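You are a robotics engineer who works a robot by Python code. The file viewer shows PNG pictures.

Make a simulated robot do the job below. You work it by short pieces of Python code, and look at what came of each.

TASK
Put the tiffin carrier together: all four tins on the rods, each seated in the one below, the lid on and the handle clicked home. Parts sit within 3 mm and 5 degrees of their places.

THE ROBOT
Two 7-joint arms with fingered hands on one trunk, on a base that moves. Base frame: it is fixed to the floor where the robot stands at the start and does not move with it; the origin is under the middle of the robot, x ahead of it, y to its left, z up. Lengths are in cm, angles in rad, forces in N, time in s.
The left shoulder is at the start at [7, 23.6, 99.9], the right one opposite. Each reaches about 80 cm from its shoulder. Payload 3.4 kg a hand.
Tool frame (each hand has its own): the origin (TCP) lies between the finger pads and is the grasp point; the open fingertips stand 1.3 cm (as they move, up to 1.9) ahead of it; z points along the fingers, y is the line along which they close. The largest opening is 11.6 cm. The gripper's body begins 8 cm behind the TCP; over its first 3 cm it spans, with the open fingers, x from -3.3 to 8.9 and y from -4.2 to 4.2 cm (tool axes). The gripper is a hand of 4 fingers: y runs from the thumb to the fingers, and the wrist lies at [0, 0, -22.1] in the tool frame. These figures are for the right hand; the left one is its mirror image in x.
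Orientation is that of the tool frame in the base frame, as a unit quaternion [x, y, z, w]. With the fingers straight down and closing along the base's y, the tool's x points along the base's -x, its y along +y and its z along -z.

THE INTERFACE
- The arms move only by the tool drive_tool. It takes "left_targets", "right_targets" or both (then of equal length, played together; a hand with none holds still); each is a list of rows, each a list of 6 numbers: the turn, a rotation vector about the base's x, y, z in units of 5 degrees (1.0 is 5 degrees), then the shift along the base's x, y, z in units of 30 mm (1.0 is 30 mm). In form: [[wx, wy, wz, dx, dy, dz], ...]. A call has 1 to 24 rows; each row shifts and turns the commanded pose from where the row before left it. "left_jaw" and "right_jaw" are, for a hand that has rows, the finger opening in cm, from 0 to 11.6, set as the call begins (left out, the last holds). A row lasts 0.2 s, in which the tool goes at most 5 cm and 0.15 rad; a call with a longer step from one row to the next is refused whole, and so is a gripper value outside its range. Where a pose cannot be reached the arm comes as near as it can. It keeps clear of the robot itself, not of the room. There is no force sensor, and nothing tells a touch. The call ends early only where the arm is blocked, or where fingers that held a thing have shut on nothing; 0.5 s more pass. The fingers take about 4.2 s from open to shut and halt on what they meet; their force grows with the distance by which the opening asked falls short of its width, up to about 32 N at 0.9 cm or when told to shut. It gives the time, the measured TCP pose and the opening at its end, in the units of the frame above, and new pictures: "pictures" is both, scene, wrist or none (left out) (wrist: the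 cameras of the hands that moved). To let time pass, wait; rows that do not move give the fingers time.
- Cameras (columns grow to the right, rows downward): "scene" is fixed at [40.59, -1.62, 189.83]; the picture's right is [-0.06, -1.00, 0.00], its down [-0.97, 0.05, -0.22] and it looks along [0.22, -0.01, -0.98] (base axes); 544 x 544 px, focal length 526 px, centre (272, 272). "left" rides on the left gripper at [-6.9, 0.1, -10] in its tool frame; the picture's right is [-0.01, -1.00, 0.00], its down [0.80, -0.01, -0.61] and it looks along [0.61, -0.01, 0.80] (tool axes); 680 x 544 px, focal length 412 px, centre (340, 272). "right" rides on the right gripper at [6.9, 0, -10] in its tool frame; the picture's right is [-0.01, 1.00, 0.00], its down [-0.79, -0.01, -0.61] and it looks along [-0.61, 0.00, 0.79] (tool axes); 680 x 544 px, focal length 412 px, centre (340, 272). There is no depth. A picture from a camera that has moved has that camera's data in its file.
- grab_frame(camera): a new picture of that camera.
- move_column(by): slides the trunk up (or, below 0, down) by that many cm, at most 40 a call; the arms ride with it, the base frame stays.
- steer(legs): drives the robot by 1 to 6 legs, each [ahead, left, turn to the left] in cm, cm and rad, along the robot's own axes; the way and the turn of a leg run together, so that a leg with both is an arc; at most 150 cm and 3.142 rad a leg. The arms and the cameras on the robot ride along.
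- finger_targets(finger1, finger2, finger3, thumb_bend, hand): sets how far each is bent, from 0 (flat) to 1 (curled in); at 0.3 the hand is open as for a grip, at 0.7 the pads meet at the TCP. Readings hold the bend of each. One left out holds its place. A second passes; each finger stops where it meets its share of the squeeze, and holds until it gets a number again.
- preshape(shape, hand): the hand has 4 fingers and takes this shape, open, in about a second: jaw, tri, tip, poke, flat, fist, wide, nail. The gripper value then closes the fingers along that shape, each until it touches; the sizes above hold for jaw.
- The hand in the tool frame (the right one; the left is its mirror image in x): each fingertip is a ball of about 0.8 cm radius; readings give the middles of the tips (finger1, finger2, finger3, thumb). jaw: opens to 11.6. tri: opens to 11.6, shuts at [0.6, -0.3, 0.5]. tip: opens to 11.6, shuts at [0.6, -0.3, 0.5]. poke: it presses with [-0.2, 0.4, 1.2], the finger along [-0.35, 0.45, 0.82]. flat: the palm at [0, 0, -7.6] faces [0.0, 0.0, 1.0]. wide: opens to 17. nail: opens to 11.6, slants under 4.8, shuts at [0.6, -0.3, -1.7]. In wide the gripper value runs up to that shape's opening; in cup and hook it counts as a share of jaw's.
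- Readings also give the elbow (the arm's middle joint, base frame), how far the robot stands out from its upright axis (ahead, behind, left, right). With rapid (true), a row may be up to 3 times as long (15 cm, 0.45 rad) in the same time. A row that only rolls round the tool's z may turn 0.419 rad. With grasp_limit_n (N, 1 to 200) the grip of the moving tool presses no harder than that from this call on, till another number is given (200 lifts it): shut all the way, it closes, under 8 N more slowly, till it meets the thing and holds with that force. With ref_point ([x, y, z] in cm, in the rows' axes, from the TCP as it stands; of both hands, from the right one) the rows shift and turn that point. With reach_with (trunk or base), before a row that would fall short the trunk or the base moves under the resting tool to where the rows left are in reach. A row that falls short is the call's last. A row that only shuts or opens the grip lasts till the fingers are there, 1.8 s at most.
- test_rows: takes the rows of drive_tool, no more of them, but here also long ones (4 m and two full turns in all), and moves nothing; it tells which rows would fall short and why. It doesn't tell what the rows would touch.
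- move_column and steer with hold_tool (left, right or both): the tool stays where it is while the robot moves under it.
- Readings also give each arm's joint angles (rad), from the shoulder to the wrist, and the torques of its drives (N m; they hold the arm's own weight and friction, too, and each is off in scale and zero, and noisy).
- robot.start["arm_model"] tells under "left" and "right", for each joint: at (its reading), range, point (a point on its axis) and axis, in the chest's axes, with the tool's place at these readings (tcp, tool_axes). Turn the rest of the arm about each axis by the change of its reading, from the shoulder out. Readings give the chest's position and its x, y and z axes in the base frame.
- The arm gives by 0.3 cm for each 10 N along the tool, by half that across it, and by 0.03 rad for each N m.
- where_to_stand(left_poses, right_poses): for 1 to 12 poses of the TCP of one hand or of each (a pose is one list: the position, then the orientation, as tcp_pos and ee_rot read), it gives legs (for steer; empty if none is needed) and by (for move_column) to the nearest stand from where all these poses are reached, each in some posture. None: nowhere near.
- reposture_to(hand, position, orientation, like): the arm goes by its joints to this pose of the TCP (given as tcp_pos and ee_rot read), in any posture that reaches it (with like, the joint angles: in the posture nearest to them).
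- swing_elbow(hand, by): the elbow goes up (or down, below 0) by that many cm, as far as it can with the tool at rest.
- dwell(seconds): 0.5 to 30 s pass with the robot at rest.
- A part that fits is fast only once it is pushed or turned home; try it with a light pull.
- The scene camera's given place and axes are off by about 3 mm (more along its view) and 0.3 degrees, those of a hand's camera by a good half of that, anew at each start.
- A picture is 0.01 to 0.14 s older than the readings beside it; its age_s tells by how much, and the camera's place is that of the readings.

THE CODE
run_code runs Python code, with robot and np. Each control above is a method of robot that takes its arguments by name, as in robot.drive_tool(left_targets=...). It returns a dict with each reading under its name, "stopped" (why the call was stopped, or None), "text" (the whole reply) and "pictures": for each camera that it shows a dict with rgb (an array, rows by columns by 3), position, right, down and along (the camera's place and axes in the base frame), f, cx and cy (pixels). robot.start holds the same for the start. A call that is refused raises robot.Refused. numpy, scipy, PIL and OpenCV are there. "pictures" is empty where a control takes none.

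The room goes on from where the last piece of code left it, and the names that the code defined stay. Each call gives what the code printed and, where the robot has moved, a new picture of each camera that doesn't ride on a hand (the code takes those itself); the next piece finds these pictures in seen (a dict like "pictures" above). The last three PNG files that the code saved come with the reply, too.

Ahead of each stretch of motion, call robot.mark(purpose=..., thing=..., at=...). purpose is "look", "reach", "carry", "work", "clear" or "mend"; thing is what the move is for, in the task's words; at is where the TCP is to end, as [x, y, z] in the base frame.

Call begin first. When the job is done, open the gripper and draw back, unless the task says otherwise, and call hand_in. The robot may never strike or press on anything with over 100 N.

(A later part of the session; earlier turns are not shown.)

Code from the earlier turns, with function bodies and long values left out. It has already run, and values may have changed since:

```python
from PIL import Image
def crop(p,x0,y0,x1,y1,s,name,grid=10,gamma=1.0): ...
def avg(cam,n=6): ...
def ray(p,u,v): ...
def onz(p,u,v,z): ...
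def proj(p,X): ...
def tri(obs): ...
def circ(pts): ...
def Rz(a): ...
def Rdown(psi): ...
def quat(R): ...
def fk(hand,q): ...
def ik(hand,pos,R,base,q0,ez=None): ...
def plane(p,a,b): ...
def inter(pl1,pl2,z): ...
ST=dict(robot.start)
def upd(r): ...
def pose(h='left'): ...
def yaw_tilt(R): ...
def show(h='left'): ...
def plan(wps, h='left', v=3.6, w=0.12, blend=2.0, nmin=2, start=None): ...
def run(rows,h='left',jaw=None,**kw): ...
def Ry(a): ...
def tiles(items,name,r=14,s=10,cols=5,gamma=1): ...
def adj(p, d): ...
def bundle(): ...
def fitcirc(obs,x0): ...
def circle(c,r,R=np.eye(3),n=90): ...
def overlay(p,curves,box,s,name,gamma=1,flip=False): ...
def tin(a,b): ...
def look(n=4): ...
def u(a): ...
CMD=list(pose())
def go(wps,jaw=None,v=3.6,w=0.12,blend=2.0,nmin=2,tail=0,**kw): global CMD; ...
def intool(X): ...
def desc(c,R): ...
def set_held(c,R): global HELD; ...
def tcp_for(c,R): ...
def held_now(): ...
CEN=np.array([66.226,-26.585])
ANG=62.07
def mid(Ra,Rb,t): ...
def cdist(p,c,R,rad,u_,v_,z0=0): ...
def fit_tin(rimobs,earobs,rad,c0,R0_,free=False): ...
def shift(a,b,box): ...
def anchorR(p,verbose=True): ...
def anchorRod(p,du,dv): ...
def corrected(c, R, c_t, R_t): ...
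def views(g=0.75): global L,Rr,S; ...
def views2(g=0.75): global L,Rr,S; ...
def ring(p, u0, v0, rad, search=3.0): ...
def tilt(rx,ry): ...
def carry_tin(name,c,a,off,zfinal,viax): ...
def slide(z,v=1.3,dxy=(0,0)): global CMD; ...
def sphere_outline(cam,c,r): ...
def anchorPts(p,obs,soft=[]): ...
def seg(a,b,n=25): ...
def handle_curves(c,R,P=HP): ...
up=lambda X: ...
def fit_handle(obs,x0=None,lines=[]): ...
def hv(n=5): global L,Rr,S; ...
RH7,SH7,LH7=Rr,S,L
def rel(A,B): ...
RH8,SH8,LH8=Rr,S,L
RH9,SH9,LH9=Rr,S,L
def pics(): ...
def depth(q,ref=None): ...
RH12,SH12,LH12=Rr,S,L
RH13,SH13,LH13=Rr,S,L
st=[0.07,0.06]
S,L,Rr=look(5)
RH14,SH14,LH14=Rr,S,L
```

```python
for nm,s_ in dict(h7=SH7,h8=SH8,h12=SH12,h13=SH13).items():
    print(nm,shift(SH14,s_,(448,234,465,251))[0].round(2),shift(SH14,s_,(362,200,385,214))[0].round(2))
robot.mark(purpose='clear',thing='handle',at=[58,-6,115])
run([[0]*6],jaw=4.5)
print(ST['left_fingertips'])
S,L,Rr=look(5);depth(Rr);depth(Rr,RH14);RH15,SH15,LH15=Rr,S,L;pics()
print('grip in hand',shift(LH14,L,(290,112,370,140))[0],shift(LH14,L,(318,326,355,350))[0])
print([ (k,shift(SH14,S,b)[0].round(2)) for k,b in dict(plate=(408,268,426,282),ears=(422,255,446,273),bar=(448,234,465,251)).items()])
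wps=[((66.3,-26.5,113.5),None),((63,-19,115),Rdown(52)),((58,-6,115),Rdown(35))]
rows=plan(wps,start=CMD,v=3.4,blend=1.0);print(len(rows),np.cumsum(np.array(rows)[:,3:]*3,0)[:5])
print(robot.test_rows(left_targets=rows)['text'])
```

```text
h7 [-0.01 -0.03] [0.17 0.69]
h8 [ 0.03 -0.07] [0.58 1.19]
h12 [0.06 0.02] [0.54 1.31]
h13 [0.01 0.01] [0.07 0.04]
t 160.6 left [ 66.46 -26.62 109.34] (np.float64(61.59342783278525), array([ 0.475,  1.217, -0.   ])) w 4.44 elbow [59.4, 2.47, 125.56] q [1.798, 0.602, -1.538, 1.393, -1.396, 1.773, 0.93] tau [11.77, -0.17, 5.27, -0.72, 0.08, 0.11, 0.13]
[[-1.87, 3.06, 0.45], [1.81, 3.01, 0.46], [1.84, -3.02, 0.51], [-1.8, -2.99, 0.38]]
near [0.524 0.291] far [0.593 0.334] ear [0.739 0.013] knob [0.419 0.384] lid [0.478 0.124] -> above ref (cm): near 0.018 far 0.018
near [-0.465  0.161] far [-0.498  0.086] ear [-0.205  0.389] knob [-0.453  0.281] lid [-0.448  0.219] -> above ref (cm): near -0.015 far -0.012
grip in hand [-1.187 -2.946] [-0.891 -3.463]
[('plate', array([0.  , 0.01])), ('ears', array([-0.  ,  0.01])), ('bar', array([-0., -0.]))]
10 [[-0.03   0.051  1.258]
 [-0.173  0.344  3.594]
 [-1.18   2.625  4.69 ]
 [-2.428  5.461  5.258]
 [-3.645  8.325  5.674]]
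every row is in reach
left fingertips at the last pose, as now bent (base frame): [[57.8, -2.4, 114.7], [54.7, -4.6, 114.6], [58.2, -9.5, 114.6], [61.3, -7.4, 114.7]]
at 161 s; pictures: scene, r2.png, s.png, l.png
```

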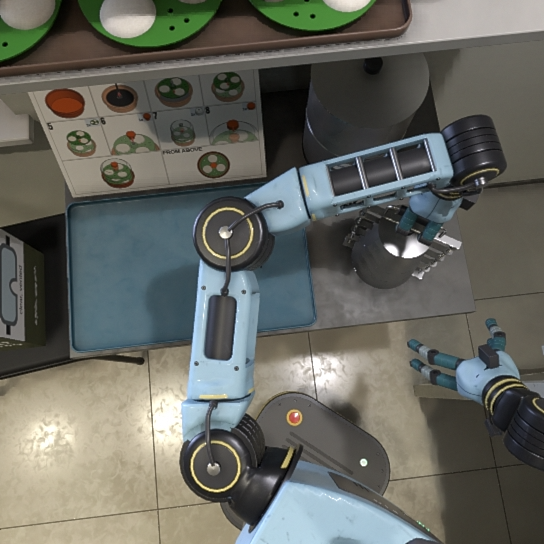

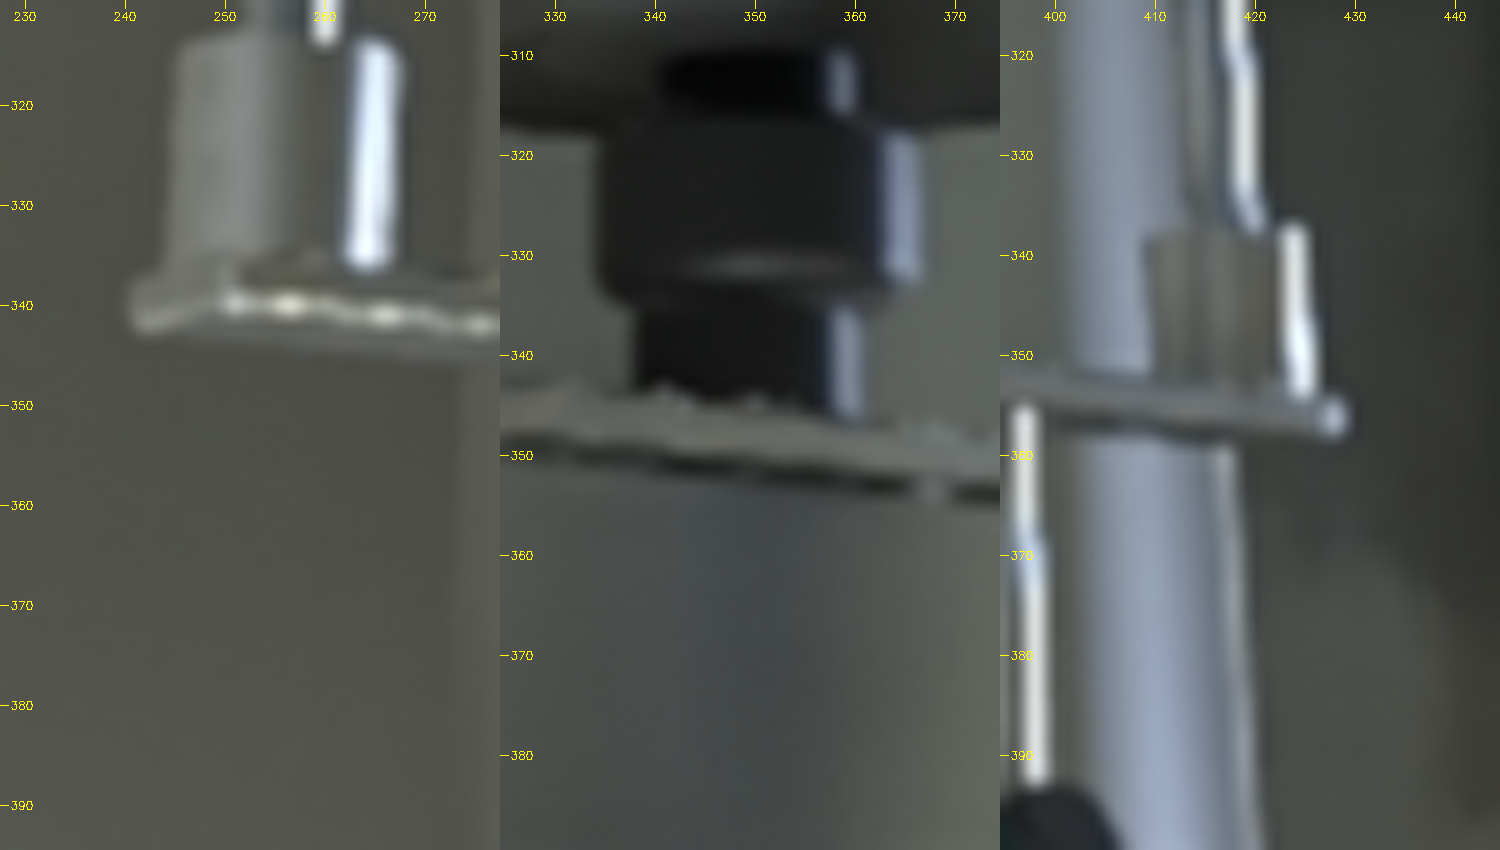

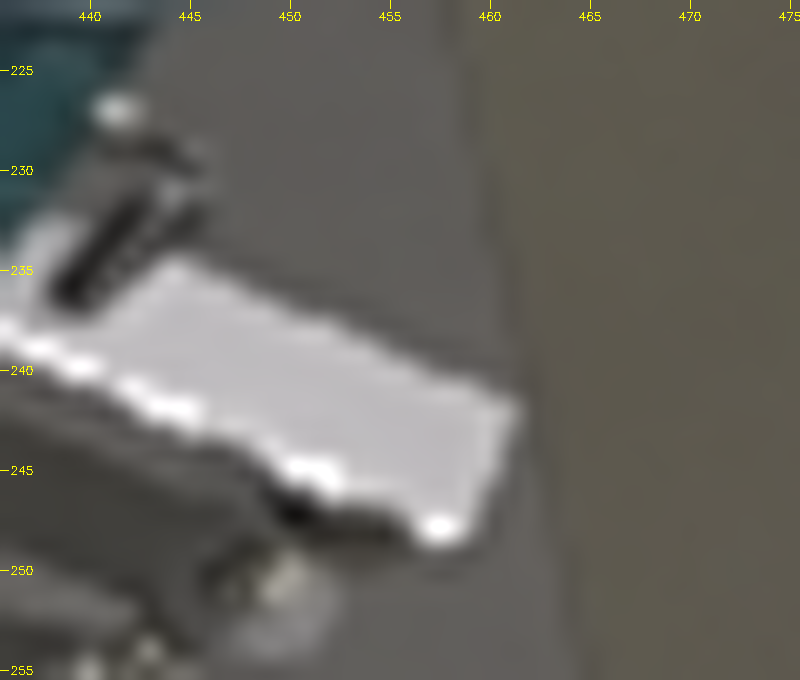

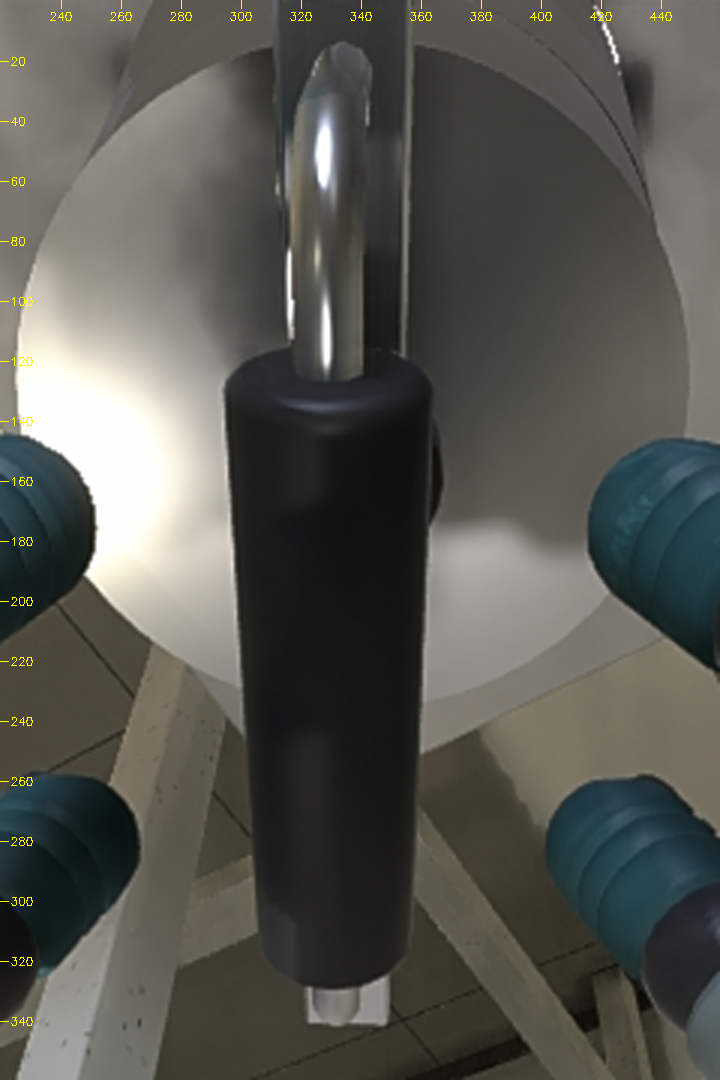

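```python
go(wps,v=3.4,blend=1.0)
S,L,Rr=look(6);depth(Rr);RE,SE=Rr,S
print([ (k,shift(SH14,S,b)[0].round(2)) for k,b in dict(plate=(408,268,426,282),ears=(422,255,446,273),bar=(448,234,465,251)).items()])
Image.fromarray(crop(Rr,215,30,465,430,3,None,0,gamma=0.8)[::-1,::-1]).save('r.png')
overlay(S,handle_curves(np.r_[CEN[:2],104.85],Rz(ANG))[:2],(335,185,475,295),7,'s.png')
a=np.concatenate([robot.start['pictures']['scene']['rgb'],S['rgb'].astype(np.uint8)],1);Image.fromarray(a.astype(np.uint8)).save('a.png')
```

```text
t 163.1 left [ 57.86  -6.   115.18] (np.float64(34.91311626733377), array([-0.069,  0.219, -0.   ])) w 4.48 elbow [54.16, 21.6, 124.29] q [2.019, 1.323, -1.429, 2.15, -1.134, 1.976, 0.583] tau [5.42, -3.54, 4.8, -2.28, 0.13, 0.04, 0.06]
near [-0.651  0.206] far [-0.124  0.428] ear [-0.489 -0.148] knob [-0.463  0.302] lid [-0.166  0.273] -> above ref (cm): near 0.023 far 0.013
[('plate', array([-0.  ,  0.01])), ('ears', array([0.  , 0.01])), ('bar', array([-0.01, -0.  ]))]
at 163 s; pictures: scene, r.png, s.png, a.png
```

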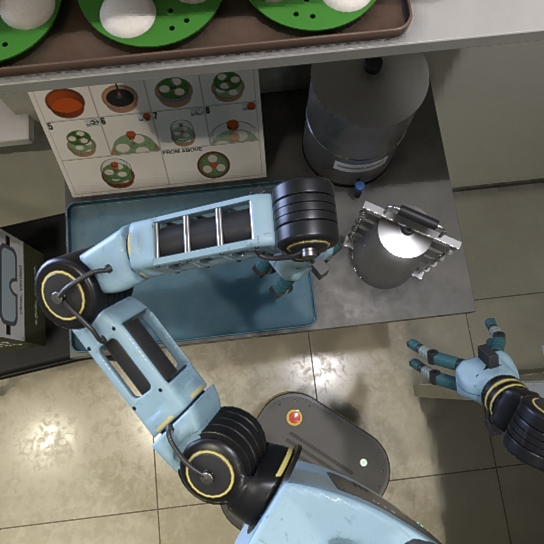

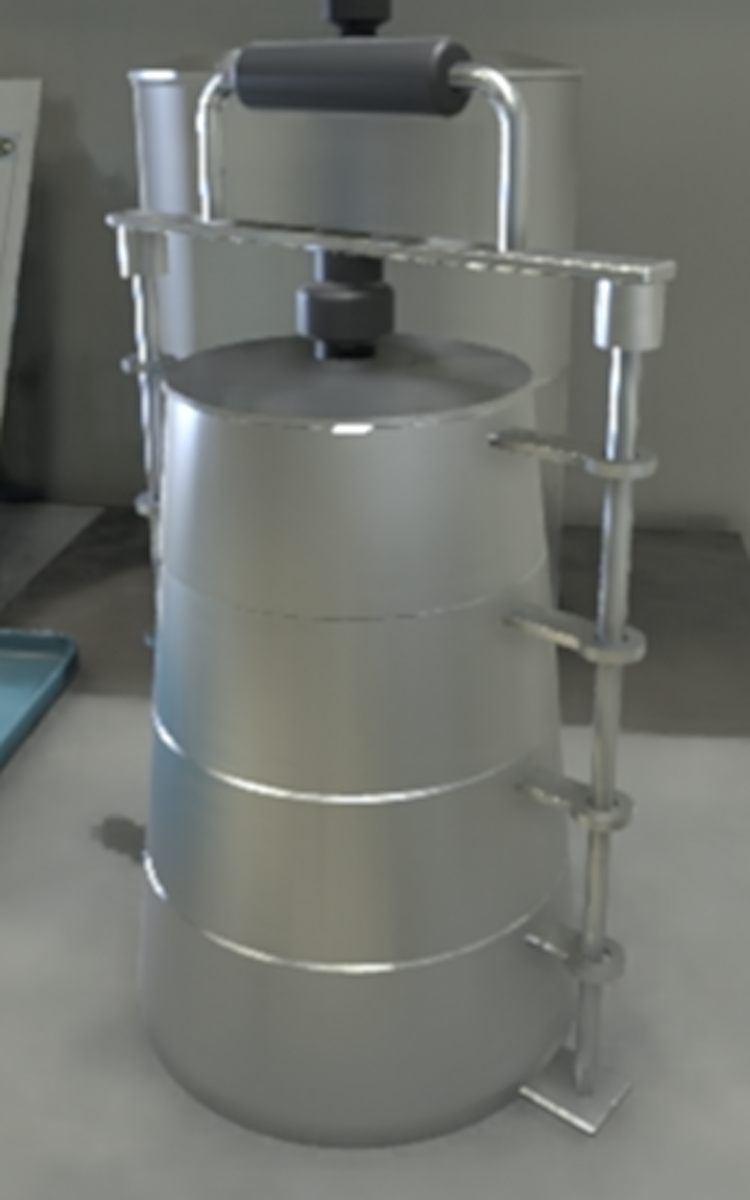

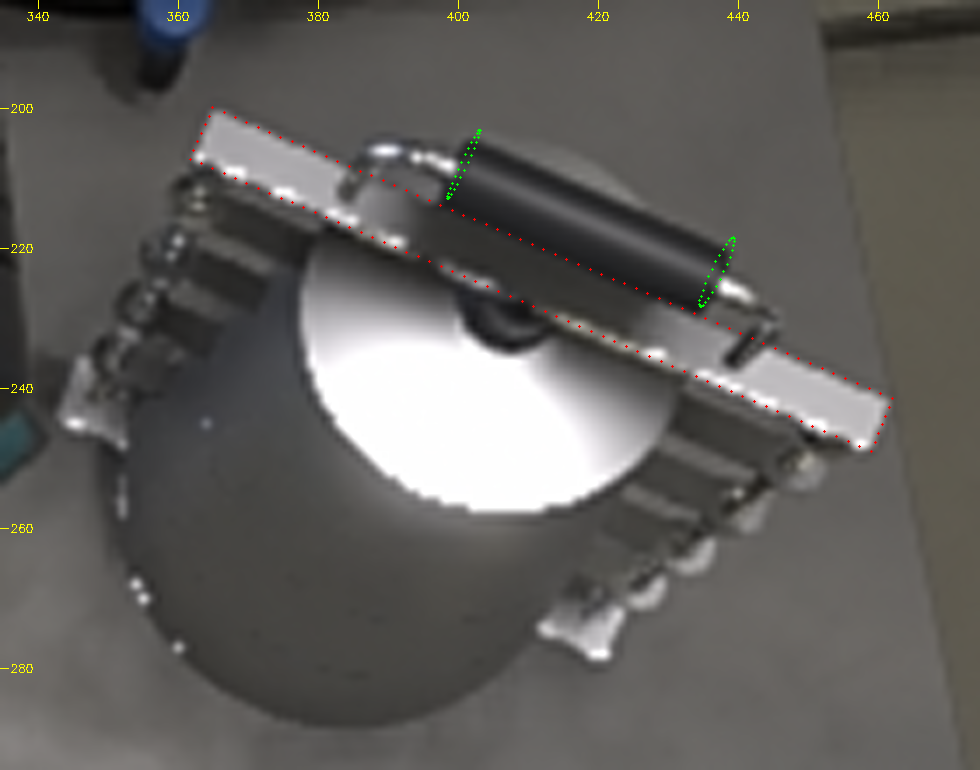

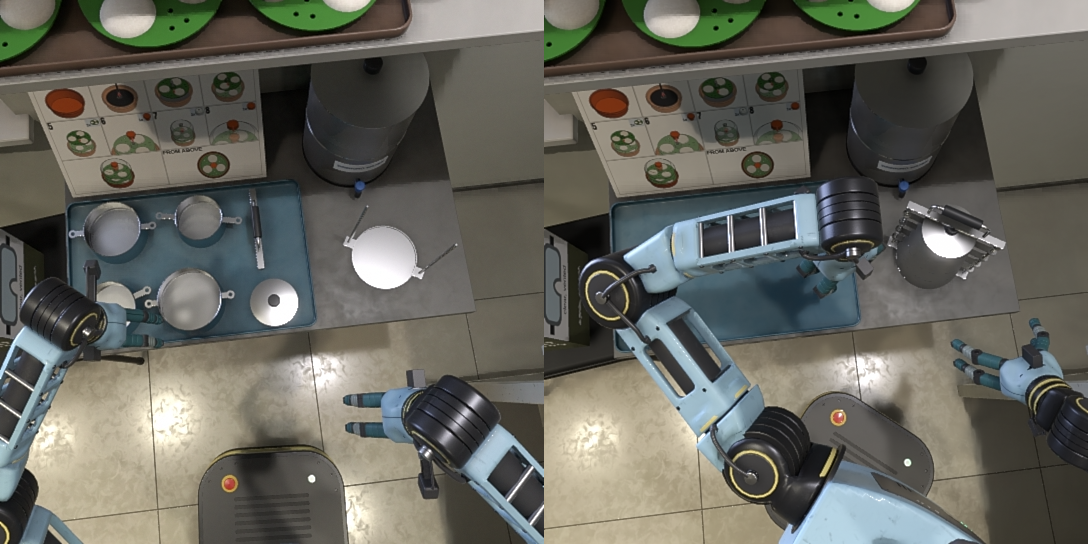

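Request:
hand_in()

```text
Handed in.
```

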